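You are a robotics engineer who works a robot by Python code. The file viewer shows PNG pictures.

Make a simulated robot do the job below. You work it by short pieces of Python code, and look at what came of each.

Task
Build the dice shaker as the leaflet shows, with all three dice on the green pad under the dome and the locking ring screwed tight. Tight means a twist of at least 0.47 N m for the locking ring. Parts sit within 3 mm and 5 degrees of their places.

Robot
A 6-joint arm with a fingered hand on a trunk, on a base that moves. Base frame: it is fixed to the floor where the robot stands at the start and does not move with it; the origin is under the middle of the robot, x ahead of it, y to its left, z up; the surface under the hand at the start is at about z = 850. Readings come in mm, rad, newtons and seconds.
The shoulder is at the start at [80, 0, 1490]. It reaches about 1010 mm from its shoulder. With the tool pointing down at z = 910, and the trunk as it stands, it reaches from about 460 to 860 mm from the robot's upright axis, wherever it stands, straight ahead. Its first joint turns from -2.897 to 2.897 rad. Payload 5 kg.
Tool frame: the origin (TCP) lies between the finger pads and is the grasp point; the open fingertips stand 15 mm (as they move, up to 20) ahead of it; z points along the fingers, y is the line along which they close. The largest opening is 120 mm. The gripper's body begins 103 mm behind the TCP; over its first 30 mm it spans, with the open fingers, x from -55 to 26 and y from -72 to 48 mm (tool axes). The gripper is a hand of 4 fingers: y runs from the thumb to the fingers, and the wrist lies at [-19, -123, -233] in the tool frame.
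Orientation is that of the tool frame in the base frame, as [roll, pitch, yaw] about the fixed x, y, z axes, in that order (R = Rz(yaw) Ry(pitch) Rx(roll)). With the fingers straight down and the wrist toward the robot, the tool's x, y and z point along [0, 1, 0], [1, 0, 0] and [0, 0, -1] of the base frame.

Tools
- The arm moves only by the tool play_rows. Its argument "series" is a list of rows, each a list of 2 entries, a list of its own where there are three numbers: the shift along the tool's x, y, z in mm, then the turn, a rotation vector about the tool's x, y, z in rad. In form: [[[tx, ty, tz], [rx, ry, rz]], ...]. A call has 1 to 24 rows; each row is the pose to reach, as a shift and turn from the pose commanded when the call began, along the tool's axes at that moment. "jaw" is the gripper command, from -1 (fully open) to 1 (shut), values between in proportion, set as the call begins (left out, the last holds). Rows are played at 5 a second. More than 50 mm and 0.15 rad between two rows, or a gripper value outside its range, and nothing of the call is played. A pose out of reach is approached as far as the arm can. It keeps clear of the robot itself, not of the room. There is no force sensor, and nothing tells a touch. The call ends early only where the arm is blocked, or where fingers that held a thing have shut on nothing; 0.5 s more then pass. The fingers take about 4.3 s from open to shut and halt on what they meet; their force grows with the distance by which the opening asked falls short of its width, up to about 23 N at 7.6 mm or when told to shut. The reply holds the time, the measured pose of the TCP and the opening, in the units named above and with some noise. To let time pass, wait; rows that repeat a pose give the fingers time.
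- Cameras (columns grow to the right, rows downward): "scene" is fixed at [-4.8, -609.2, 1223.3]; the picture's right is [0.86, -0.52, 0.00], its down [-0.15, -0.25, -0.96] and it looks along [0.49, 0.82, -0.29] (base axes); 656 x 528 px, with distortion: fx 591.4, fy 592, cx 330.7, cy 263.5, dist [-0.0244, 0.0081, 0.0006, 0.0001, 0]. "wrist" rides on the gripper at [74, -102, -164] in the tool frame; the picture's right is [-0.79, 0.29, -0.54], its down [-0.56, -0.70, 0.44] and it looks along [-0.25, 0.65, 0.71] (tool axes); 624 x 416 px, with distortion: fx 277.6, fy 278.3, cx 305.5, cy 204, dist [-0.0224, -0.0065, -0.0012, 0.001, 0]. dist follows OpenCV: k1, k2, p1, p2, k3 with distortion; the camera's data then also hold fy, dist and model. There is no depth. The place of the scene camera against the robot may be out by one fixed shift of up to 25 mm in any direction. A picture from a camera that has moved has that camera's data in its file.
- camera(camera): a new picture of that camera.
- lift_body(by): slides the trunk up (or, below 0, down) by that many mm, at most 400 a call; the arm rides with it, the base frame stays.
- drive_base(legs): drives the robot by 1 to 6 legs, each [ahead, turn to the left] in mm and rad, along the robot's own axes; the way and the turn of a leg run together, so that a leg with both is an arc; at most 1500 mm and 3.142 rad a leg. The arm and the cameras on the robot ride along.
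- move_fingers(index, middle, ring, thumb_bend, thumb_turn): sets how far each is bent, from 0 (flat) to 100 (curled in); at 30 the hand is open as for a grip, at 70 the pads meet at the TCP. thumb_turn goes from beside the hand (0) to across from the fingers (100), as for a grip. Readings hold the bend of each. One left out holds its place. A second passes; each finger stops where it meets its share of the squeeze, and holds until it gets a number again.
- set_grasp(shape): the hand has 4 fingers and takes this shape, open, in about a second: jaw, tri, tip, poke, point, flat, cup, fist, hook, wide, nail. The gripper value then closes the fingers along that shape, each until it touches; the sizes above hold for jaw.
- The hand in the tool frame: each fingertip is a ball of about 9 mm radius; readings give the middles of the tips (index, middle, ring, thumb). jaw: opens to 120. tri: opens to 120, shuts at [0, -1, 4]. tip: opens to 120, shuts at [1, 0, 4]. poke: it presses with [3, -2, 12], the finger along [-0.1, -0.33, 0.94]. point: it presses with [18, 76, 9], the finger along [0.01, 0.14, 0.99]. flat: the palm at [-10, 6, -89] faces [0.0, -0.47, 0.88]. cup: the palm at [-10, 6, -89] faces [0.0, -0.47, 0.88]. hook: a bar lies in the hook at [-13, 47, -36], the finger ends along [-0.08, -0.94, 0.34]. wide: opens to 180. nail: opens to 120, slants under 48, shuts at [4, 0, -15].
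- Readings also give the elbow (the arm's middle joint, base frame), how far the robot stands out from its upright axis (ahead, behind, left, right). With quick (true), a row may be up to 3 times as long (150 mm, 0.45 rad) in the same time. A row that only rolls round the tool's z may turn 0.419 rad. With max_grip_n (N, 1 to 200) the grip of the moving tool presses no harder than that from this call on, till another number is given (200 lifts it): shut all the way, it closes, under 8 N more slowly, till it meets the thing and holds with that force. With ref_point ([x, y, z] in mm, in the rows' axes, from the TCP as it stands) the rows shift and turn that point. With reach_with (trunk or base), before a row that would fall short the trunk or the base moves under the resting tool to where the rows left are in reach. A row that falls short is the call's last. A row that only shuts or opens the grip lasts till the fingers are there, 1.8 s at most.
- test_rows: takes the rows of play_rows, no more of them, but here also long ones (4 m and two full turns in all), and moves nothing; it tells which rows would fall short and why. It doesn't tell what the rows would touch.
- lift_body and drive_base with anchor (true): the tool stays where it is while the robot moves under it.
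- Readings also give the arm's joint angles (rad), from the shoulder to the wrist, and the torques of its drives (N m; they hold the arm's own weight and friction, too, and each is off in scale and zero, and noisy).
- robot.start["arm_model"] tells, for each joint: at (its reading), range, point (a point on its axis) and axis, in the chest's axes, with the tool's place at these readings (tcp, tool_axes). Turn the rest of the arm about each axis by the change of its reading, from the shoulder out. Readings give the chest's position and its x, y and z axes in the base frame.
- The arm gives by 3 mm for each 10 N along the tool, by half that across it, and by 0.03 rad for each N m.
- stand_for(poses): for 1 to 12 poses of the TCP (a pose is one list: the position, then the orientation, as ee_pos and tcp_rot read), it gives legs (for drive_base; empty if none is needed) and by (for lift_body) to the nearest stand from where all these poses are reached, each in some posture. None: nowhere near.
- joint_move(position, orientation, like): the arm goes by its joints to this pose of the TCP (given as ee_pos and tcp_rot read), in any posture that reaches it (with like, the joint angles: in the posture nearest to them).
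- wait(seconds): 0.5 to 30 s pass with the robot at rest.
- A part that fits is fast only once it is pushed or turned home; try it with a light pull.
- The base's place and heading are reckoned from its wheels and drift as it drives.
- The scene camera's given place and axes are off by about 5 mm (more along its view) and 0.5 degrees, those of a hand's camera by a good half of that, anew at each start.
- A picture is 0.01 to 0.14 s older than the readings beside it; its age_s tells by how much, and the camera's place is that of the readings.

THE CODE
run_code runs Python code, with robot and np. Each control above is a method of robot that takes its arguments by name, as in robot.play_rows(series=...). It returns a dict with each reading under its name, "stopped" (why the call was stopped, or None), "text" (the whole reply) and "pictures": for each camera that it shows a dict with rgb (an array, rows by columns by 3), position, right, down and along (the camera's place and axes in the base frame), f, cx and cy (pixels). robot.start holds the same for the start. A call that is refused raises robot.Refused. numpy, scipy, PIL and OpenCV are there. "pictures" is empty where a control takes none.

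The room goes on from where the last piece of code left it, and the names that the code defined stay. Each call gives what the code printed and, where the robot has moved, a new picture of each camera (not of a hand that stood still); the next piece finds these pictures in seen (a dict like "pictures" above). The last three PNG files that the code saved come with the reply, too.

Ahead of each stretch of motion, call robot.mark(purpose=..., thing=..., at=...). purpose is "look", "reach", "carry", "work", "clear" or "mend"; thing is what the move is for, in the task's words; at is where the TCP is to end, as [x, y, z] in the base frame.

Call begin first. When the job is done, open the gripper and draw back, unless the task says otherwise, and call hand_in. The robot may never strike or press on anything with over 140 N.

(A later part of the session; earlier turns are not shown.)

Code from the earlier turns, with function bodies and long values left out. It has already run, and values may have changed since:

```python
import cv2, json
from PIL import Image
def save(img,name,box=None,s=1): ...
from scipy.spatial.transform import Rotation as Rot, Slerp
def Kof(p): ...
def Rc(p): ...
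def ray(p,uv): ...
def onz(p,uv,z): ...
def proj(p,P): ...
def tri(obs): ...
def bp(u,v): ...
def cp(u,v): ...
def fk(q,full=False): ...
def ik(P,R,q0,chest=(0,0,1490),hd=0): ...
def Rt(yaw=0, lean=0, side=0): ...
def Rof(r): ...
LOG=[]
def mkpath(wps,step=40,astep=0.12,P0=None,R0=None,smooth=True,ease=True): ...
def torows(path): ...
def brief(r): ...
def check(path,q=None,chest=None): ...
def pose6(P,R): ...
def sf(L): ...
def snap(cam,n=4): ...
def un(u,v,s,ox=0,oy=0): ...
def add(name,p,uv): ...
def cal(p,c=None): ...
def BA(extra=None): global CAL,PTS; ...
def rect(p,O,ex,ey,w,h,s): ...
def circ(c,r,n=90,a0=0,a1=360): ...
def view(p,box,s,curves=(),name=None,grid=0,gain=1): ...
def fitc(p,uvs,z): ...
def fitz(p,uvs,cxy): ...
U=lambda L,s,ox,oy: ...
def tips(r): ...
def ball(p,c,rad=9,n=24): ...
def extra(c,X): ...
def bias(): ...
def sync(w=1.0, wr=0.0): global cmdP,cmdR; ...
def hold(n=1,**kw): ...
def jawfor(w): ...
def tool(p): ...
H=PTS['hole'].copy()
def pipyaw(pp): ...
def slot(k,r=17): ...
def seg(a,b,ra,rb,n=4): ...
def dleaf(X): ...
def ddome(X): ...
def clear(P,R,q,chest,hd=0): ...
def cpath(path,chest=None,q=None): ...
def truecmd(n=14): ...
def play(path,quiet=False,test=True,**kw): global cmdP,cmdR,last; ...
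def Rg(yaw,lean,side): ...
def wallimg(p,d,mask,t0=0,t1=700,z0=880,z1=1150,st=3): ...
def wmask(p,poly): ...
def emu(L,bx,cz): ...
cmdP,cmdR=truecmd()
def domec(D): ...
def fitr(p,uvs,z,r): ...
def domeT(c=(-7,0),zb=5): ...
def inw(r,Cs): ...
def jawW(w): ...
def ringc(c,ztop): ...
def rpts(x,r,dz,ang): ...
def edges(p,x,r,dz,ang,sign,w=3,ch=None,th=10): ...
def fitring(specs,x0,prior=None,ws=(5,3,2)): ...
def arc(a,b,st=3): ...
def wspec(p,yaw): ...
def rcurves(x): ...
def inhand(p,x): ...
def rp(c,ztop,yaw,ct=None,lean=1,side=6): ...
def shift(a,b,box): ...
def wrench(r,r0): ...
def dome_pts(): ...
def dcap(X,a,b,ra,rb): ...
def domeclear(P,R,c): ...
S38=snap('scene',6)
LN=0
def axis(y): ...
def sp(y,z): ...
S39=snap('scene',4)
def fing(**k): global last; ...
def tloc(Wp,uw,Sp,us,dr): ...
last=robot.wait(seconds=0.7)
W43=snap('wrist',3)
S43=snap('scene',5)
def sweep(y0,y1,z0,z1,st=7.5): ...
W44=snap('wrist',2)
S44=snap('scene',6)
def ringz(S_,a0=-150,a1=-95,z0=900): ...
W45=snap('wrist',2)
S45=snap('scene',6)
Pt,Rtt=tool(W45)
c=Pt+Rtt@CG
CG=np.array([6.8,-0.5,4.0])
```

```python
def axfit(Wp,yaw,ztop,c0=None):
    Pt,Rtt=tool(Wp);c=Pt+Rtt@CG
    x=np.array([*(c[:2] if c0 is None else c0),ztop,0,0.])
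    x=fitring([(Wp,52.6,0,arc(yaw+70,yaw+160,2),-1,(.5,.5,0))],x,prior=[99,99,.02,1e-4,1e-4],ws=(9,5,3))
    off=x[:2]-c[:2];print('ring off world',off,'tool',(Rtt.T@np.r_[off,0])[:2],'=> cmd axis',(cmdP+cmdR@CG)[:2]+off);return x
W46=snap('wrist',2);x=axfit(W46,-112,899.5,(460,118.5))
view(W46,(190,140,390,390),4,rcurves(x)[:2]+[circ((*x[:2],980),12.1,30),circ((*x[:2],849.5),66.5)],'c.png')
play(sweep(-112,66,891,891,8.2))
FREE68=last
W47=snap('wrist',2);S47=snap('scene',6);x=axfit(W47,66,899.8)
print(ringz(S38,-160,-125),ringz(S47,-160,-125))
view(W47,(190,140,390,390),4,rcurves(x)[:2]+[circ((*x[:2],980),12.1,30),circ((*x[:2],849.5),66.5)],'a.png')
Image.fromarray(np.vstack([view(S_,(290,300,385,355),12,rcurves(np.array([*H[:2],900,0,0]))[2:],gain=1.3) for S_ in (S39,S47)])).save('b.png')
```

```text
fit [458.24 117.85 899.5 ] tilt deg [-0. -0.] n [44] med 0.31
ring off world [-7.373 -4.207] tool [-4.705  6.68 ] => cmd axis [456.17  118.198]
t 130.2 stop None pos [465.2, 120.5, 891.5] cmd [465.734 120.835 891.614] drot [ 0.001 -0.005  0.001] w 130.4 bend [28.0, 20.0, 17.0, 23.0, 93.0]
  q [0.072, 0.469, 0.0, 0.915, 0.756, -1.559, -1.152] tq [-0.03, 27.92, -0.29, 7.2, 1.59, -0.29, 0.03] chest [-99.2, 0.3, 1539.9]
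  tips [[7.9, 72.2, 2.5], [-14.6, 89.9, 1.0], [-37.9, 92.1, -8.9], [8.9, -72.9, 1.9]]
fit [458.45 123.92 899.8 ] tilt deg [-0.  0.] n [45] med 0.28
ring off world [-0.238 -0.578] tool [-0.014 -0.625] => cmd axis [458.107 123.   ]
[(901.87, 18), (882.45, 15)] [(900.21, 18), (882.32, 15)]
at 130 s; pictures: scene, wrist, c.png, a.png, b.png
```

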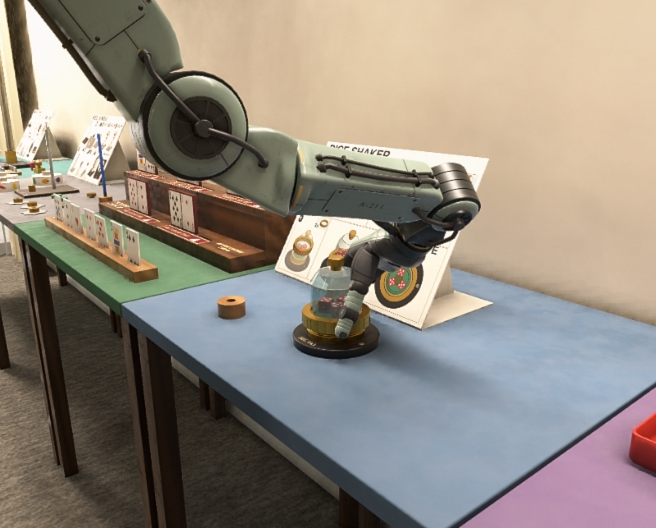

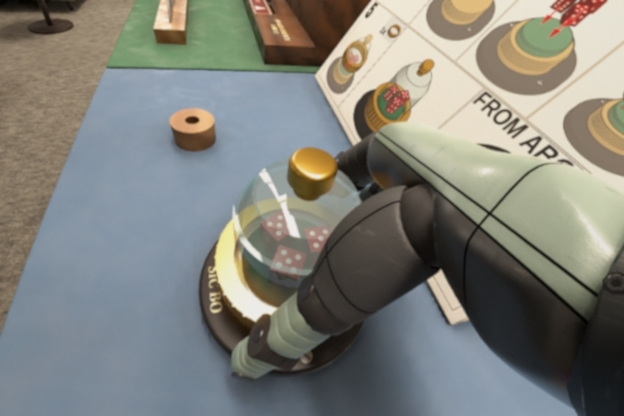

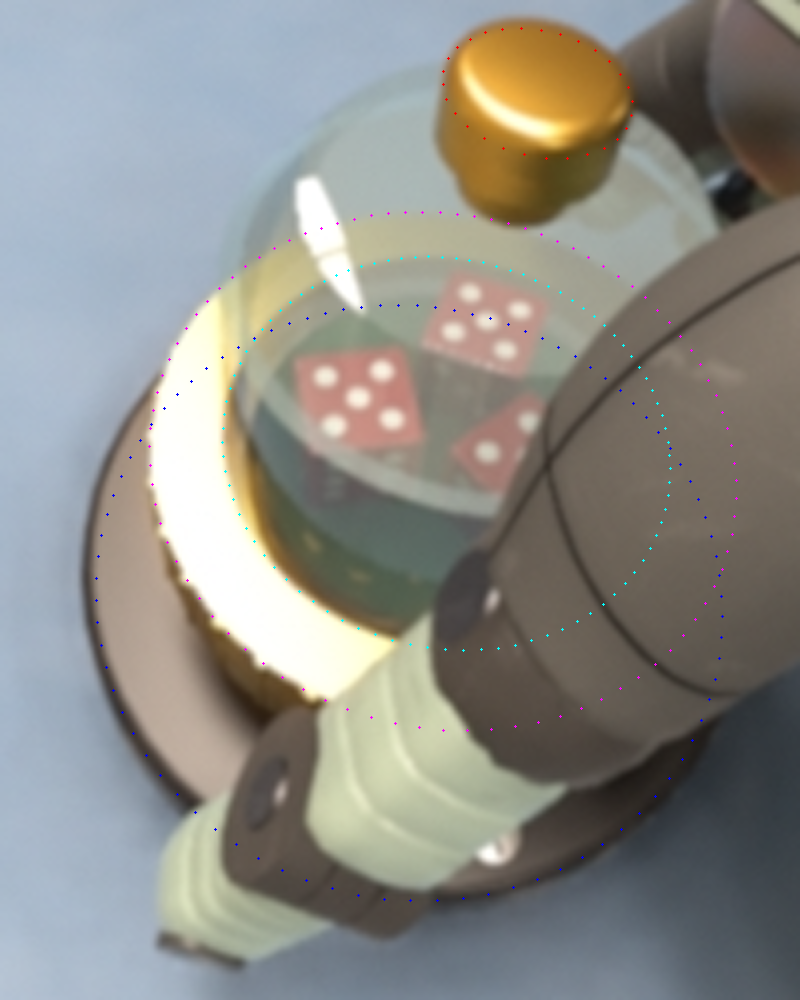

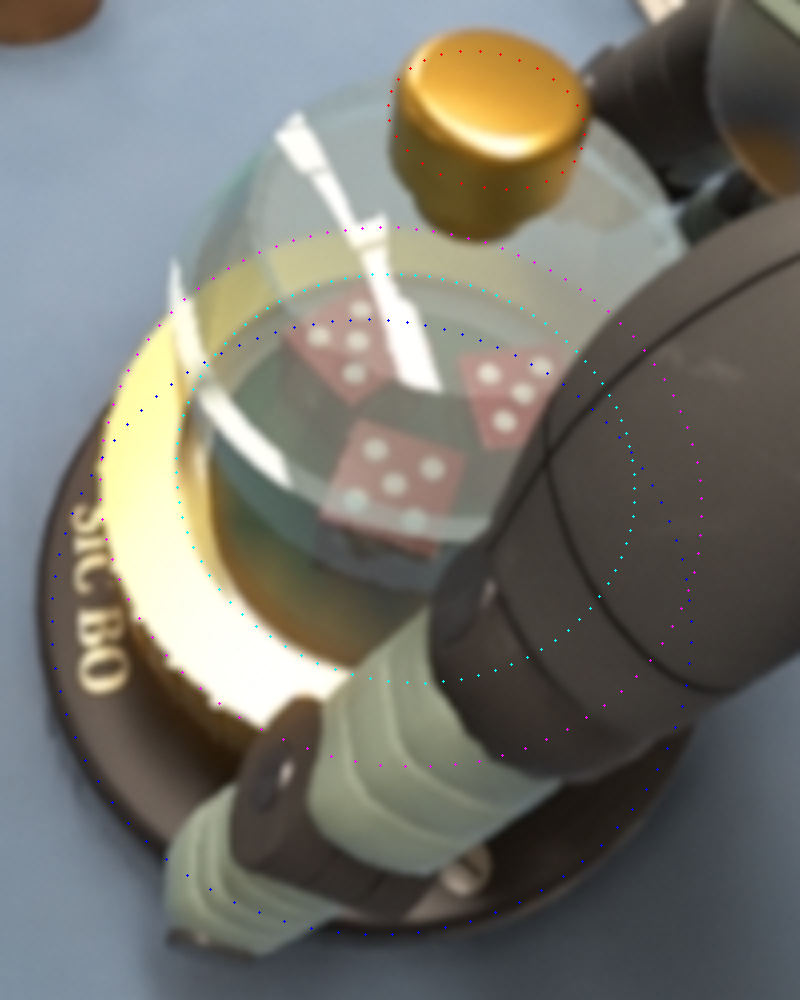

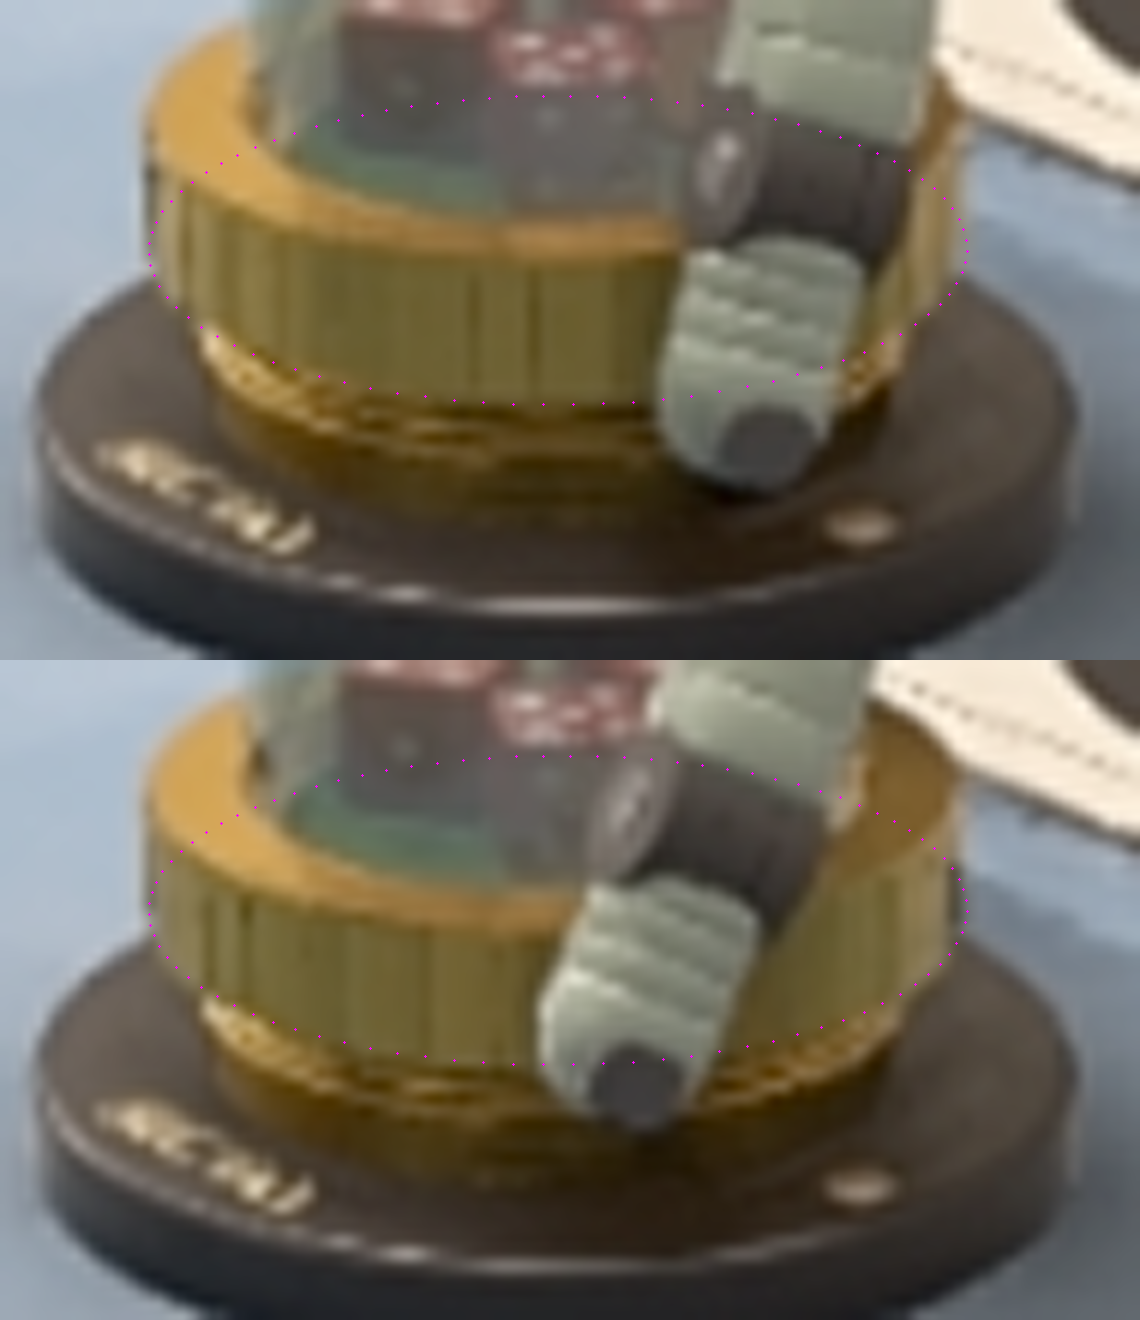

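```python
AXT={66:(458.1,123.2),15:(459.5,122.6),-50:(460.5,120.6),-112:(457.2,118.5)}
CG=np.array([4.2,1.5,4.0]);SD=27
play([sp(66,893)],quiet=True)
fing(index=46,thumb_bend=46,thumb_turn=97)
robot.mark(purpose='work',thing='locking ring',at=sp(-112,891)[0].tolist())
play([sp(66,893),sp(65,893)]+sweep(65,-20,893,892.2))
W48=snap('wrist',2);x=axfit(W48,-20,899.2)
view(W48,(190,140,390,390),4,rcurves(x)[:2]+[circ((*x[:2],980),12.1,30),circ((*x[:2],849.5),66.5)],'a.png')
print(ringz(snap('scene',5),-125,-100))
```

```text
t 132.0 stop None pos [464.2, 118.7, 893.9] cmd [462.568 119.569 894.657] drot [-0.005  0.001 -0.   ] w 106.1 bend [37.0, 20.0, 17.0, 23.0, 97.0]
  q [0.075, 0.473, 0.0, 0.913, 0.756, -1.576, -1.14] tq [0.61, 27.7, -0.42, 7.05, 1.2, -0.41, -0.01] chest [-98.9, 0.6, 1539.9]
  tips [[7.9, 59.1, 6.3], [-14.6, 89.9, 1.0], [-37.9, 92.1, -8.9], [2.4, -63.0, 3.9]]
t 135.4 stop None pos [459.4, 116.8, 893.7] cmd [456.728 116.813 893.857] drot [-0.002  0.     0.   ] w 108.0 bend [38.0, 20.0, 17.0, 35.0, 96.0]
  q [-0.138, -0.136, 0.0, 1.709, 0.056, -0.794, 0.621] tq [-0.7, 9.07, -0.63, 8.89, -0.02, 0.89, -0.04] chest [-99.6, 0.3, 1540.7]
  tips [[8.1, 55.9, 6.3], [-14.6, 89.9, 1.0], [-37.9, 92.1, -8.9], [2.7, -66.5, 2.1]]
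fit [461.49 121.59 899.2 ] tilt deg [-0.  0.] n [39] med 0.34
ring off world [-1.854 -1.191] tool [-1.561 -1.337] => cmd axis [458.184 120.332]
[(899.55, 13), (881.14, 13)]
at 135 s; pictures: scene, wrist, a.png
```

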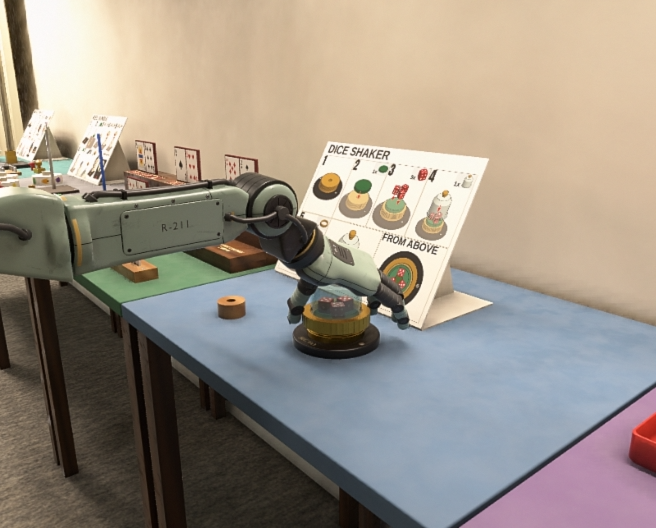

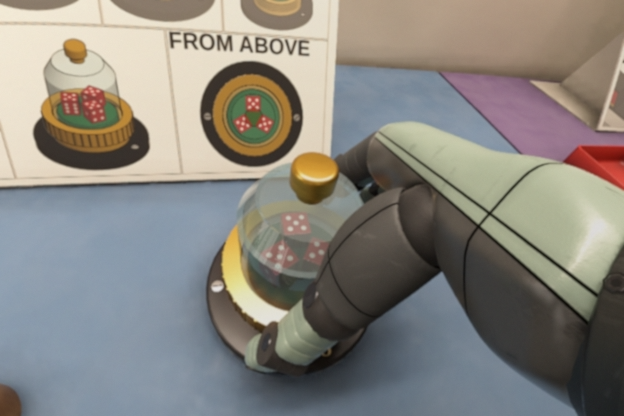

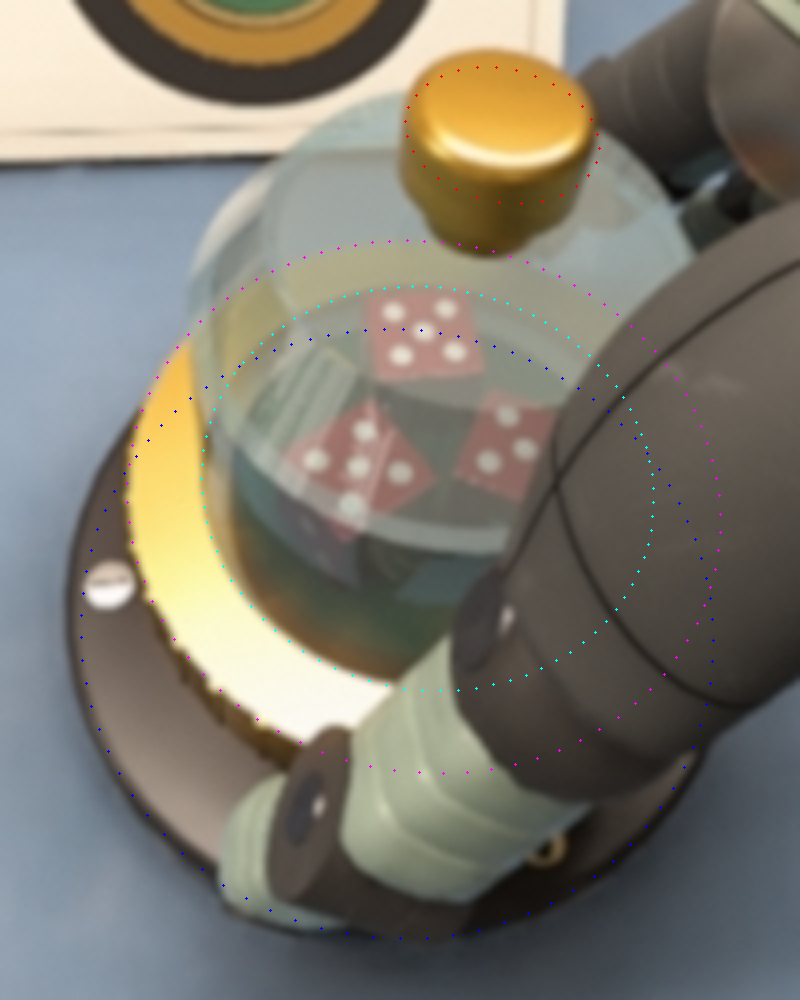

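```python
def rz(r=None): return Rot.from_matrix(Rof(last if r is None else r)@cmdR.T).as_rotvec()[2]
play(sweep(-20,-112,892.2,891.2))
def back(y0,y1,z):
    robot.mark(purpose='reach',thing='locking ring',at=sp(y1,z)[0].tolist())
    fing(index=29,thumb_bend=29)
    play(sweep(y0,y1,z,z,8.2))
if abs(rz())<0.009:
    back(-112,66,891.8)
    S49=snap('scene',5);print(ringz(S49,-160,-125,898.5))
    W49=snap('wrist',2);x=axfit(W49,66,898)
    fing(index=48,thumb_bend=50)
    robot.mark(purpose='work',thing='locking ring',at=sp(-112,890)[0].tolist())
    play([sp(66,891.8)]+sweep(66,-112,891.8,890,8.2))
    W50=snap('wrist',2);x2=axfit(W50,-112,896.5);S50=snap('scene',5)
    Image.fromarray(np.hstack([view(W_,(190,140,390,390),4,rcurves(x_)[:2]+[circ((*x_[:2],980),12.1,30)]) for W_,x_ in ((W49,x),(W50,x2))])).save('a.png')
    view(S50,(270,215,410,365),8,name='b.png',gain=1.4)
```

```text
t 138.5 stop None pos [452.7, 120.8, 893.3] cmd [452.608 121.973 892.857] drot [-0.004 -0.004 -0.   ] w 108.1 bend [38.0, 20.0, 17.0, 35.0, 96.0]
  q [-0.613, 0.3, 0.0, 1.171, -0.714, -1.81, 2.676] tq [-2.45, 25.01, -0.31, 7.23, -0.68, -0.05, -0.13] chest [-100.2, -0.7, 1539.8]
  tips [[8.1, 55.9, 6.3], [-14.6, 89.9, 1.0], [-37.9, 92.1, -8.9], [2.7, -66.5, 2.1]]
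t 139.7 stop None pos [451.9, 123.4, 892.8] cmd [452.608 121.973 892.857] drot [-0.002 -0.001  0.002] w 121.2 bend [31.0, 20.0, 17.0, 30.0, 94.0]
  q [-0.614, 0.304, 0.0, 1.169, -0.712, -1.812, 2.676] tq [0.14, 22.36, -0.44, 7.39, -1.56, -0.46, -0.04] chest [-100.4, 0.1, 1540.0]
  tips [[8.1, 65.5, 5.1], [-14.6, 89.9, 1.0], [-37.9, 92.1, -8.9], [6.0, -71.4, 1.8]]
t 144.7 stop None pos [463.2, 121.2, 893.9] cmd [462.568 119.569 893.457] drot [-0.005 -0.     0.001] w 129.6 bend [28.0, 20.0, 17.0, 22.0, 95.0]
  q [0.073, 0.471, 0.0, 0.915, 0.756, -1.574, -1.14] tq [-0.33, 27.24, -0.32, 7.65, 1.47, -0.36, 0.05] chest [-99.5, 0.1, 1539.6]
  tips [[8.7, 72.2, 3.7], [-14.6, 89.9, 1.0], [-37.9, 92.1, -8.9], [6.0, -71.4, 1.8]]
[(898.77, 18), (878.65, 18)]
fit [458.57 123.95 898.  ] tilt deg [-0. -0.] n [44] med 0.22
ring off world [ 0.539 -0.608] tool [-0.66  -0.337] => cmd axis [458.639 122.592]
t 145.9 stop None pos [463.0, 121.0, 894.1] cmd [462.568 119.569 893.457] drot [-0.005 -0.002 -0.004] w 114.0 bend [32.0, 20.0, 17.0, 21.0, 97.0]
  q [0.073, 0.469, 0.0, 0.918, 0.756, -1.573, -1.136] tq [-0.07, 27.43, -0.63, 7.02, 1.6, -0.26, 0.01] chest [-100.0, -1.5, 1540.3]
  tips [[7.5, 64.9, 4.5], [-14.6, 89.9, 1.0], [-37.9, 92.1, -8.9], [1.3, -63.2, 3.6]]
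t 151.2 stop None pos [451.9, 121.7, 891.1] cmd [452.608 121.973 891.657] drot [0.001 0.    0.002] w 122.8 bend [30.0, 20.0, 17.0, 15.0, 97.0]
  q [-0.611, 0.304, 0.0, 1.169, -0.707, -1.806, 2.67] tq [-0.44, 23.09, -0.36, 6.85, -1.71, -0.54, 0.01] chest [-100.1, -1.3, 1540.3]
  tips [[7.5, 68.4, 3.6], [-14.6, 89.9, 1.0], [-37.9, 92.1, -8.9], [1.2, -68.9, 1.9]]
fit [458.55 115.21 896.5 ] tilt deg [-0. -0.] n [45] med 0.31
ring off world [ 0.724 -1.869] tool [1.219 1.466] => cmd axis [457.924 116.631]
at 151 s; pictures: scene, wrist, a.png, b.png
```

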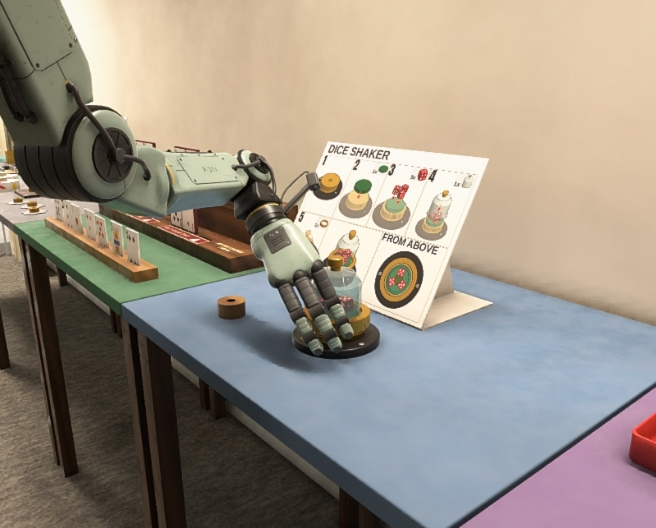

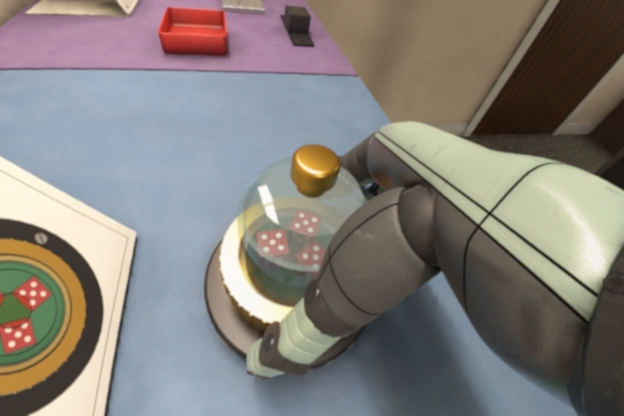

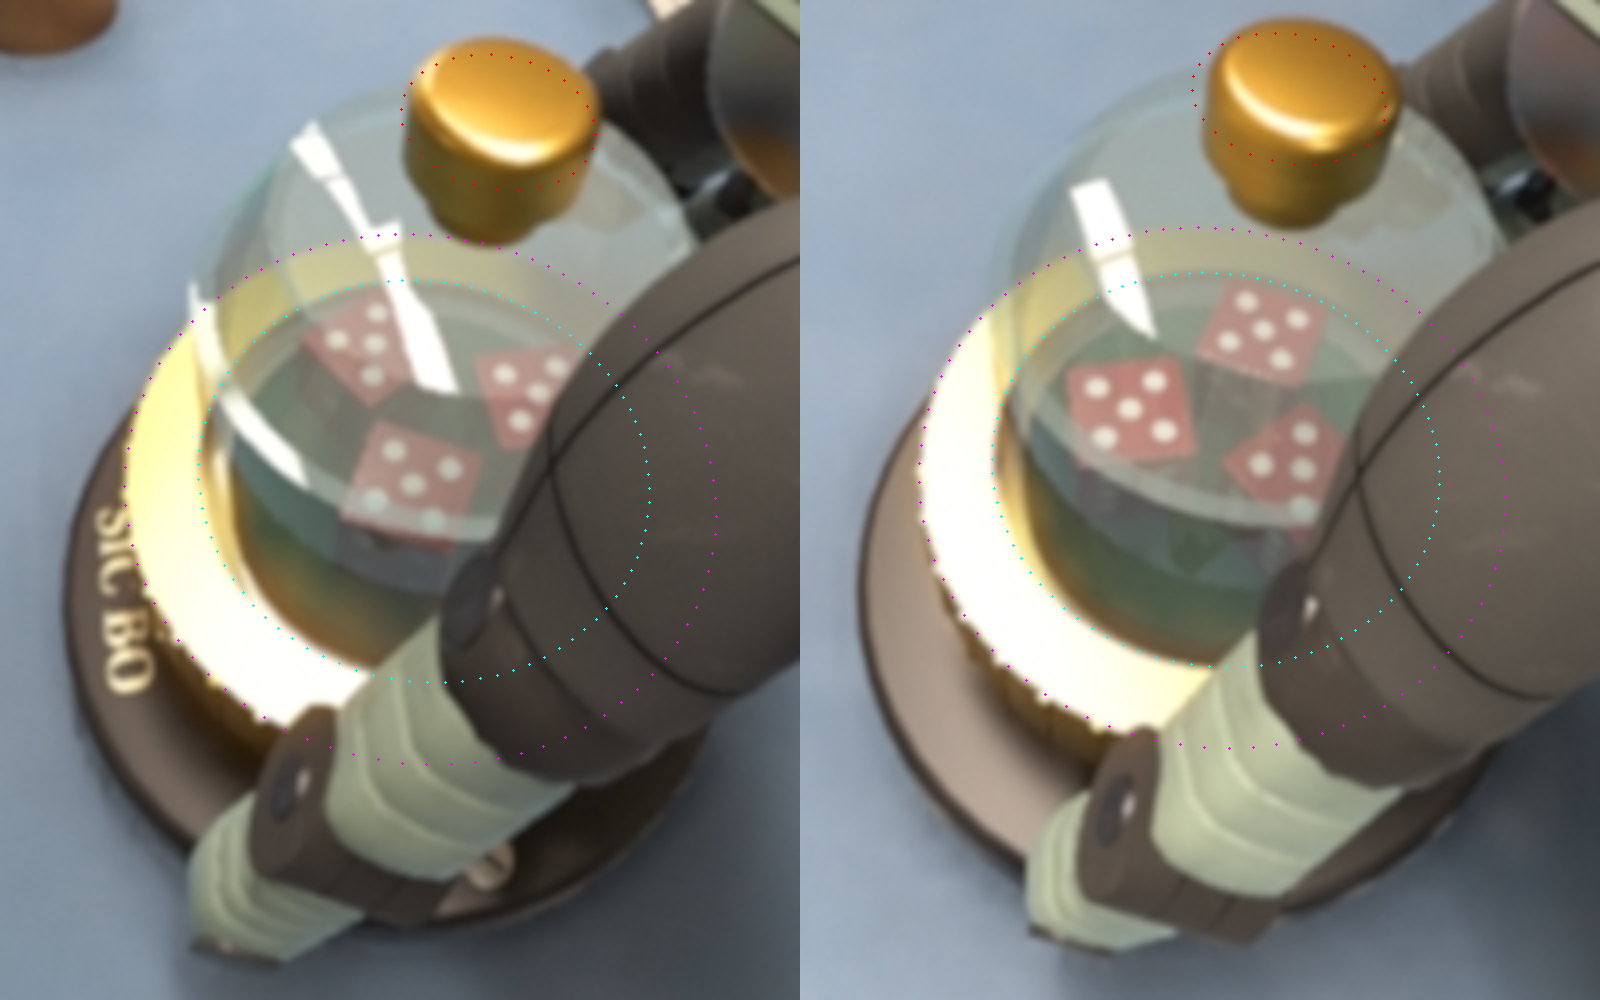

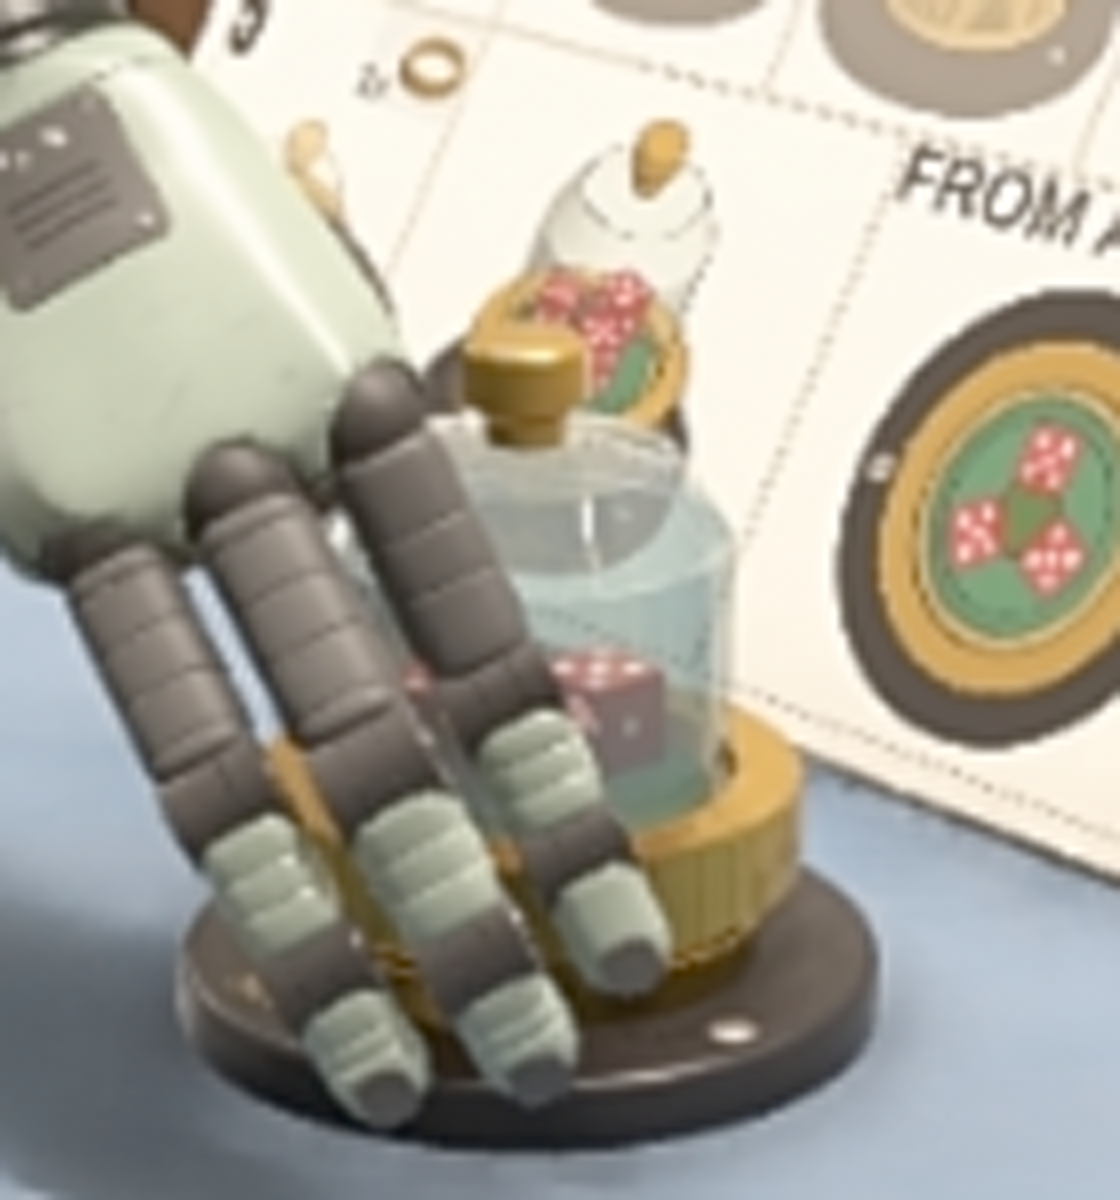

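```python
import inspect
S=snap('scene',6);W=snap('wrist',6)
view(S,(230,150,470,390),4,name='s.png',gain=1.3)
view(W,(150,80,450,400),3,name='w.png',gain=1.3)
Image.fromarray(S['rgb']).save('sf.png')
for r in LOG[-30:]:
    print(r.get('t'),r.get('shape'),r.get('bend'),r.get('grip_width'),np.array(r['fingertips'])[[0,3]].tolist(),np.round(r['ee_pos'],1),np.round(r['tcp_rot'],3))
```

```text
87.6 tri [30.0, 30.0, 95.0, 33.0, 97.0] 115.3 [[12.0, 68.3, 4.5], [0.4, -69.0, 1.9]] [ 471.7   20.4 1001.6] [ 3.141 -0.003  1.655]
90.8 wide [29.0, 28.0, 28.0, 37.0, 97.0] 129.1 [[8.2, 73.2, 1.4], [-0.3, -75.4, 0.3]] [ 550.4 -152.2  906.2] [ 3.125 -0.103  2.005]
92.1 wide [30.0, 30.0, 30.0, 35.0, 97.0] 114.0 [[8.0, 68.9, 3.9], [-0.1, -71.0, 2.2]] [ 548.3 -149.2  867. ] [ 3.127 -0.103  2.005]
100.5 wide [36.0, 35.0, 39.0, 41.0, 98.0] 98.6 [[6.9, 59.0, 6.5], [0.8, -54.5, 4.7]] [ 548.3 -149.5  867.2] [ 3.126 -0.102  2.004]
102.8 wide [36.0, 36.0, 39.0, 40.0, 99.0] 98.7 [[6.9, 59.0, 6.5], [-0.1, -54.9, 3.7]] [ 471.8   33.4 1013.8] [ 3.124 -0.103  2.735]
104.4 wide [36.0, 36.0, 40.0, 39.0, 99.0] 100.2 [[8.2, 57.9, 6.5], [-0.1, -54.9, 3.7]] [453.1 113.6 971.9] [ 3.117 -0.105 -2.966]
106.7 wide [36.0, 36.0, 40.0, 40.0, 98.0] 98.3 [[6.8, 58.1, 6.6], [0.8, -54.8, 3.7]] [449.6 115.8 914.3] [ 3.122 -0.102 -2.97 ]
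107.7 wide [36.0, 36.0, 40.0, 40.0, 98.0] 98.4 [[6.8, 58.1, 6.6], [0.8, -54.8, 3.7]] [449.5 116.9 904.9] [ 3.123 -0.1   -2.97 ]
108.2 wide [36.0, 36.0, 39.0, 41.0, 99.0] 98.7 [[7.3, 58.9, 6.1], [-0.1, -54.8, 3.6]] [449.7 117.2 900.9] [ 3.122 -0.099 -2.969]
108.7 wide [36.0, 36.0, 39.0, 41.0, 99.0] 98.7 [[7.2, 58.1, 6.4], [-0.1, -54.8, 3.6]] [449.5 117.1 900.5] [ 3.123 -0.094 -2.971]
109.0 wide [36.0, 36.0, 39.0, 41.0, 99.0] 98.8 [[7.2, 58.1, 6.4], [-0.1, -54.8, 3.6]] [449.6 117.2 900.8] [ 3.123 -0.099 -2.97 ]
110.3 fingers [27.0, 18.0, 17.0, 25.0, 100.0] 132.1 [[9.2, 73.4, 2.6], [-7.1, -73.3, 0.3]] [448.1 115.5 901.4] [ 3.122 -0.099 -2.968]
112.3 fingers [27.0, 14.0, 12.0, 24.0, 100.0] 130.9 [[9.2, 73.4, 2.6], [-6.5, -71.2, 0.9]] [464.8 123.  892.7] [ 3.141 -0.456  2.758]
113.5 fingers [35.0, 20.0, 17.0, 17.0, 95.0] 112.0 [[7.8, 58.9, 6.5], [6.6, -67.5, 2.4]] [465.3 122.9 892.8] [ 3.139 -0.455  2.756]
114.2 fingers [38.0, 20.0, 17.0, 26.0, 95.0] 106.4 [[7.4, 55.8, 5.2], [6.6, -64.9, 2.6]] [465.3 123.1 892.7] [ 3.139 -0.455  2.756]
115.4 fingers [40.0, 20.0, 17.0, 24.0, 95.0] 106.3 [[8.6, 52.8, 6.3], [6.1, -68.2, 1.3]] [465.8 122.4 893.3] [ 3.138 -0.452  2.676]
117.4 fingers [40.0, 20.0, 17.0, 24.0, 95.0] 106.7 [[8.6, 52.8, 6.3], [6.1, -68.2, 1.3]] [465.  115.7 891.6] [ 3.137 -0.453  1.833]
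120.0 fingers [40.0, 20.0, 17.0, 22.0, 95.0] 109.2 [[8.6, 52.8, 6.3], [5.3, -70.6, 0.6]] [458.6 116.6 891.8] [-3.141 -0.453  0.698]
121.3 fingers [40.0, 20.0, 17.0, 38.0, 95.0] 103.1 [[8.6, 52.8, 6.3], [8.0, -65.8, 1.6]] [458.2 116.7 891.6] [-3.141 -0.451  0.698]
123.8 fingers [38.0, 20.0, 17.0, 38.0, 95.0] 102.6 [[8.2, 56.8, 6.0], [7.6, -60.4, 0.1]] [456.8 120.7 891. ] [ 3.133 -0.456 -0.384]
125.1 fingers [27.0, 20.0, 17.0, 17.0, 94.0] 132.7 [[8.8, 74.3, 1.8], [10.8, -74.0, 1.3]] [456.2 124.  892.1] [ 3.138 -0.456 -0.386]
130.2 fingers [28.0, 20.0, 17.0, 23.0, 93.0] 130.4 [[7.9, 72.2, 2.5], [8.9, -72.9, 1.9]] [465.2 120.5 891.5] [ 3.138 -0.45   2.725]
130.7 fingers [28.0, 20.0, 17.0, 22.0, 93.0] 130.4 [[7.9, 72.2, 2.5], [8.9, -72.9, 1.9]] [463.4 119.7 894.6] [-3.136 -0.468  2.72 ]
132.0 fingers [37.0, 20.0, 17.0, 23.0, 97.0] 106.1 [[7.9, 59.1, 6.3], [2.4, -63.0, 3.9]] [464.2 118.7 893.9] [-3.136 -0.47   2.72 ]
135.4 fingers [38.0, 20.0, 17.0, 35.0, 96.0] 108.0 [[8.1, 55.9, 6.3], [2.7, -66.5, 2.1]] [459.4 116.8 893.7] [ 3.141 -0.469  1.222]
138.5 fingers [38.0, 20.0, 17.0, 35.0, 96.0] 108.1 [[8.1, 55.9, 6.3], [2.7, -66.5, 2.1]] [452.7 120.8 893.3] [ 3.139 -0.477 -0.383]
139.7 fingers [31.0, 20.0, 17.0, 30.0, 94.0] 121.2 [[8.1, 65.5, 5.1], [6.0, -71.4, 1.8]] [451.9 123.4 892.8] [ 3.14  -0.473 -0.381]
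144.7 fingers [28.0, 20.0, 17.0, 22.0, 95.0] 129.6 [[8.7, 72.2, 3.7], [6.0, -71.4, 1.8]] [463.2 121.2 893.9] [-3.136 -0.469  2.721]
145.9 fingers [32.0, 20.0, 17.0, 21.0, 97.0] 114.0 [[7.5, 64.9, 4.5], [1.3, -63.2, 3.6]] [463.  121.  894.1] [-3.137 -0.467  2.717]
151.2 fingers [30.0, 20.0, 17.0, 15.0, 97.0] 122.8 [[7.5, 68.4, 3.6], [1.2, -68.9, 1.9]] [451.9 121.7 891.1] [-3.141 -0.471 -0.382]
at 151 s; pictures: s.png, w.png, sf.png
```

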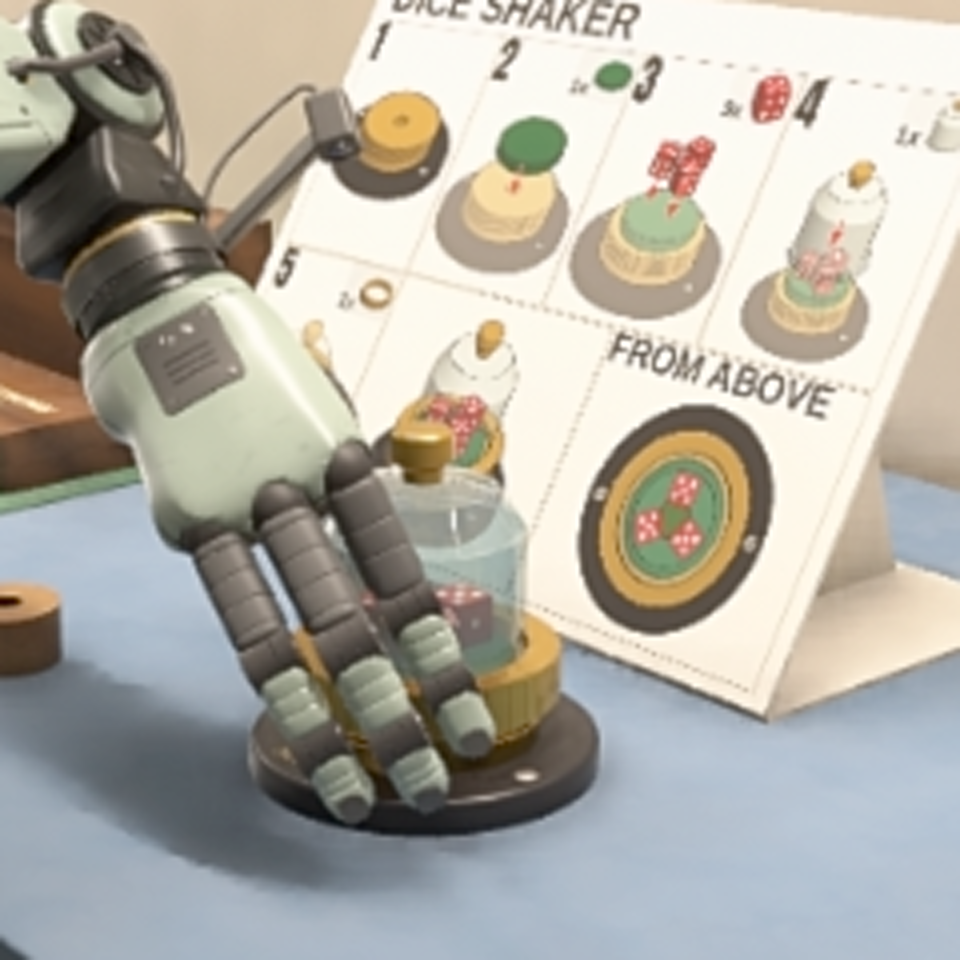

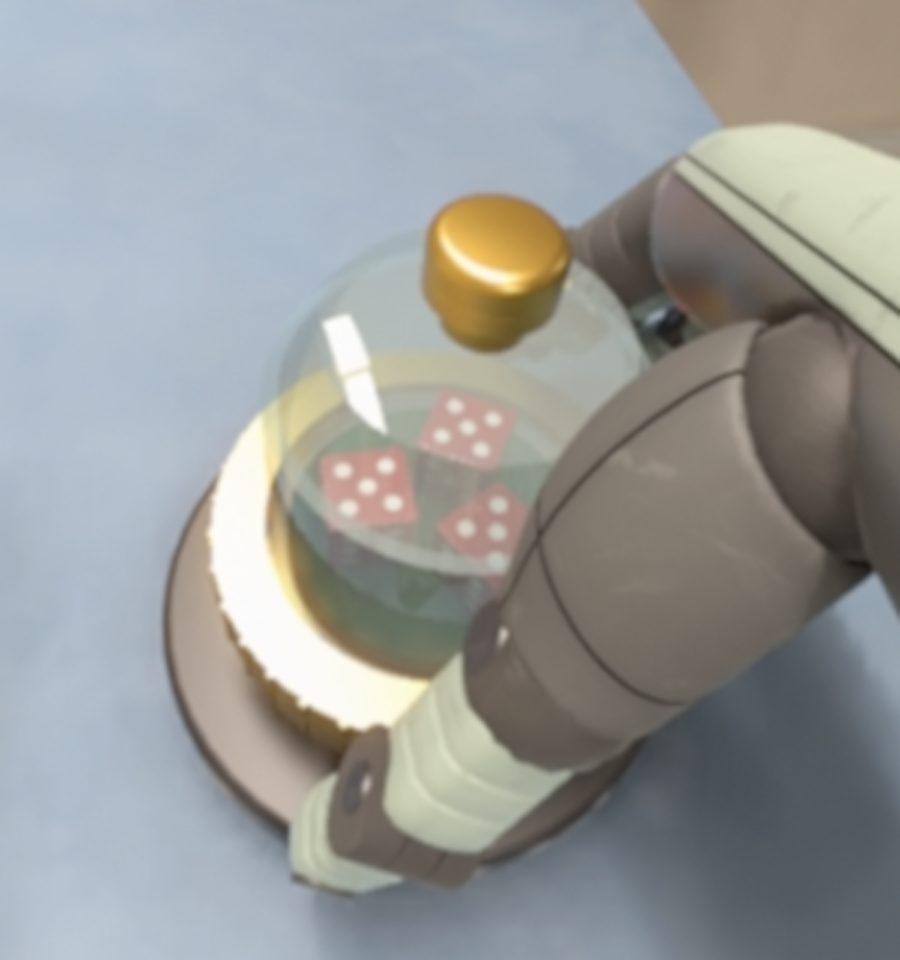

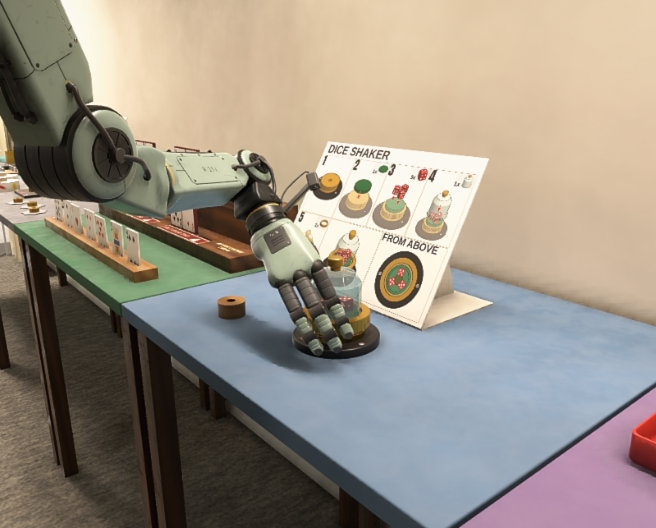

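```python
for r in LOG[-13:]:
    tx=r['text'].split('\n')
    print([l for l in tx if not any(l.startswith(k) for k in ('elbow','joints allow','trunk','robot x','stands','chest','joint angles'))], r['stopped'])
    print()
print(CG,SD,LN)
for k in (-11,-5,-1):
    r=LOG[k];print(r['t'],domeclear(np.array(r['ee_pos']),Rof(r),axis(-112)))
```

```text
['t: 120.0', 'ee_pos: [458.6, 116.6, 891.8]', 'tcp_rot: [-3.141, -0.453, 0.698]', 'grip_width: 109.2', 'shape: fingers', 'bend: [40.0, 20.0, 17.0, 22.0, 95.0]', 'fingertips: [[8.6, 52.8, 6.3], [-14.6, 89.9, 1.0], [-37.9, 92.1, -8.9], [5.3, -70.6, 0.6]]', 'joint torques: [-3.42, 9.76, -0.52, 8.17, 0.28, 0.58, -0.21]'] None

['t: 121.3', 'ee_pos: [458.2, 116.7, 891.6]', 'tcp_rot: [-3.141, -0.451, 0.698]', 'grip_width: 103.1', 'shape: fingers', 'bend: [40.0, 20.0, 17.0, 38.0, 95.0]', 'fingertips: [[8.6, 52.8, 6.3], [-14.6, 89.9, 1.0], [-37.9, 92.1, -8.9], [8.0, -65.8, 1.6]]', 'joint torques: [-3.89, 9.78, -0.18, 8.17, -0.06, 0.83, -0.05]'] None

['t: 123.8', 'ee_pos: [456.8, 120.7, 891.0]', 'tcp_rot: [3.133, -0.456, -0.384]', 'grip_width: 102.6', 'shape: fingers', 'bend: [38.0, 20.0, 17.0, 38.0, 95.0]', 'fingertips: [[8.2, 56.8, 6.0], [-14.6, 89.9, 1.0], [-37.9, 92.1, -8.9], [7.6, -60.4, 0.1]]', 'joint torques: [-5.81, 28.39, -0.17, 8.23, -0.44, 0.42, -0.11]'] None

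['t: 125.1', 'ee_pos: [456.2, 124.0, 892.1]', 'tcp_rot: [3.138, -0.456, -0.386]', 'grip_width: 132.7', 'shape: fingers', 'bend: [27.0, 20.0, 17.0, 17.0, 94.0]', 'fingertips: [[8.8, 74.3, 1.8], [-14.6, 89.9, 1.0], [-37.9, 92.1, -8.9], [10.8, -74.0, 1.3]]', 'joint torques: [-0.32, 22.69, -0.57, 7.2, -1.68, -0.51, -0.06]'] None

['t: 130.2', 'ee_pos: [465.2, 120.5, 891.5]', 'tcp_rot: [3.138, -0.45, 2.725]', 'grip_width: 130.4', 'shape: fingers', 'bend: [28.0, 20.0, 17.0, 23.0, 93.0]', 'fingertips: [[7.9, 72.2, 2.5], [-14.6, 89.9, 1.0], [-37.9, 92.1, -8.9], [8.9, -72.9, 1.9]]', 'joint torques: [-0.03, 27.92, -0.29, 7.2, 1.59, -0.29, 0.03]'] None

['t: 130.7', 'ee_pos: [463.4, 119.7, 894.6]', 'tcp_rot: [-3.136, -0.468, 2.72]', 'grip_width: 130.4', 'shape: fingers', 'bend: [28.0, 20.0, 17.0, 22.0, 93.0]', 'fingertips: [[7.9, 72.2, 2.5], [-14.6, 89.9, 1.0], [-37.9, 92.1, -8.9], [8.9, -72.9, 1.9]]', 'joint torques: [0.07, 28.36, -0.28, 6.89, 1.53, -0.32, 0.05]'] None

['t: 132.0', 'ee_pos: [464.2, 118.7, 893.9]', 'tcp_rot: [-3.136, -0.47, 2.72]', 'grip_width: 106.1', 'shape: fingers', 'bend: [37.0, 20.0, 17.0, 23.0, 97.0]', 'fingertips: [[7.9, 59.1, 6.3], [-14.6, 89.9, 1.0], [-37.9, 92.1, -8.9], [2.4, -63.0, 3.9]]', 'joint torques: [0.61, 27.7, -0.42, 7.05, 1.2, -0.41, -0.01]'] None

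['t: 135.4', 'ee_pos: [459.4, 116.8, 893.7]', 'tcp_rot: [3.141, -0.469, 1.222]', 'grip_width: 108.0', 'shape: fingers', 'bend: [38.0, 20.0, 17.0, 35.0, 96.0]', 'fingertips: [[8.1, 55.9, 6.3], [-14.6, 89.9, 1.0], [-37.9, 92.1, -8.9], [2.7, -66.5, 2.1]]', 'joint torques: [-0.7, 9.07, -0.63, 8.89, -0.02, 0.89, -0.04]'] None

['t: 138.5', 'ee_pos: [452.7, 120.8, 893.3]', 'tcp_rot: [3.139, -0.477, -0.383]', 'grip_width: 108.1', 'shape: fingers', 'bend: [38.0, 20.0, 17.0, 35.0, 96.0]', 'fingertips: [[8.1, 55.9, 6.3], [-14.6, 89.9, 1.0], [-37.9, 92.1, -8.9], [2.7, -66.5, 2.1]]', 'joint torques: [-2.45, 25.01, -0.31, 7.23, -0.68, -0.05, -0.13]'] None

['t: 139.7', 'ee_pos: [451.9, 123.4, 892.8]', 'tcp_rot: [3.14, -0.473, -0.381]', 'grip_width: 121.2', 'shape: fingers', 'bend: [31.0, 20.0, 17.0, 30.0, 94.0]', 'fingertips: [[8.1, 65.5, 5.1], [-14.6, 89.9, 1.0], [-37.9, 92.1, -8.9], [6.0, -71.4, 1.8]]', 'joint torques: [0.14, 22.36, -0.44, 7.39, -1.56, -0.46, -0.04]'] None

['t: 144.7', 'ee_pos: [463.2, 121.2, 893.9]', 'tcp_rot: [-3.136, -0.469, 2.721]', 'grip_width: 129.6', 'shape: fingers', 'bend: [28.0, 20.0, 17.0, 22.0, 95.0]', 'fingertips: [[8.7, 72.2, 3.7], [-14.6, 89.9, 1.0], [-37.9, 92.1, -8.9], [6.0, -71.4, 1.8]]', 'joint torques: [-0.33, 27.24, -0.32, 7.65, 1.47, -0.36, 0.05]'] None

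['t: 145.9', 'ee_pos: [463.0, 121.0, 894.1]', 'tcp_rot: [-3.137, -0.467, 2.717]', 'grip_width: 114.0', 'shape: fingers', 'bend: [32.0, 20.0, 17.0, 21.0, 97.0]', 'fingertips: [[7.5, 64.9, 4.5], [-14.6, 89.9, 1.0], [-37.9, 92.1, -8.9], [1.3, -63.2, 3.6]]', 'joint torques: [-0.07, 27.43, -0.63, 7.02, 1.6, -0.26, 0.01]'] None

['t: 151.2', 'ee_pos: [451.9, 121.7, 891.1]', 'tcp_rot: [-3.141, -0.471, -0.382]', 'grip_width: 122.8', 'shape: fingers', 'bend: [30.0, 20.0, 17.0, 15.0, 97.0]', 'fingertips: [[7.5, 68.4, 3.6], [-14.6, 89.9, 1.0], [-37.9, 92.1, -8.9], [1.2, -68.9, 1.9]]', 'joint torques: [-0.44, 23.09, -0.36, 6.85, -1.71, -0.54, 0.01]'] None

[4.2 1.5 4. ] 27 0
123.8 {'palm': 3, 'index': 0, 'mid': 9, 'thumb': 9}
138.5 {'palm': 9, 'index': 4, 'mid': 14, 'thumb': 10}
151.2 {'palm': 9, 'index': 3, 'mid': 13, 'thumb': 10}
at 151 s; pictures: none, as the robot has not moved
```

```python
names=['W33','W40','W41','W42','W43','W44','W45','W46','W47','W48','W49','W']
ims=[]
for n in names:
    p=globals()[n]
    im=view(p,(200,110,460,400),2,gain=1.3)
    cv2.putText(im,n+' '+str(np.round(p['position'],0)),(5,20),0,0.6,(255,0,0),2);ims.append(im)
Image.fromarray(np.vstack([np.hstack(ims[0:3]),np.hstack(ims[3:6])])).save('a.png')
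Image.fromarray(np.vstack([np.hstack(ims[6:9]),np.hstack(ims[9:12])])).save('b.png')
```

```text
at 151 s; pictures: a.png, b.png
```

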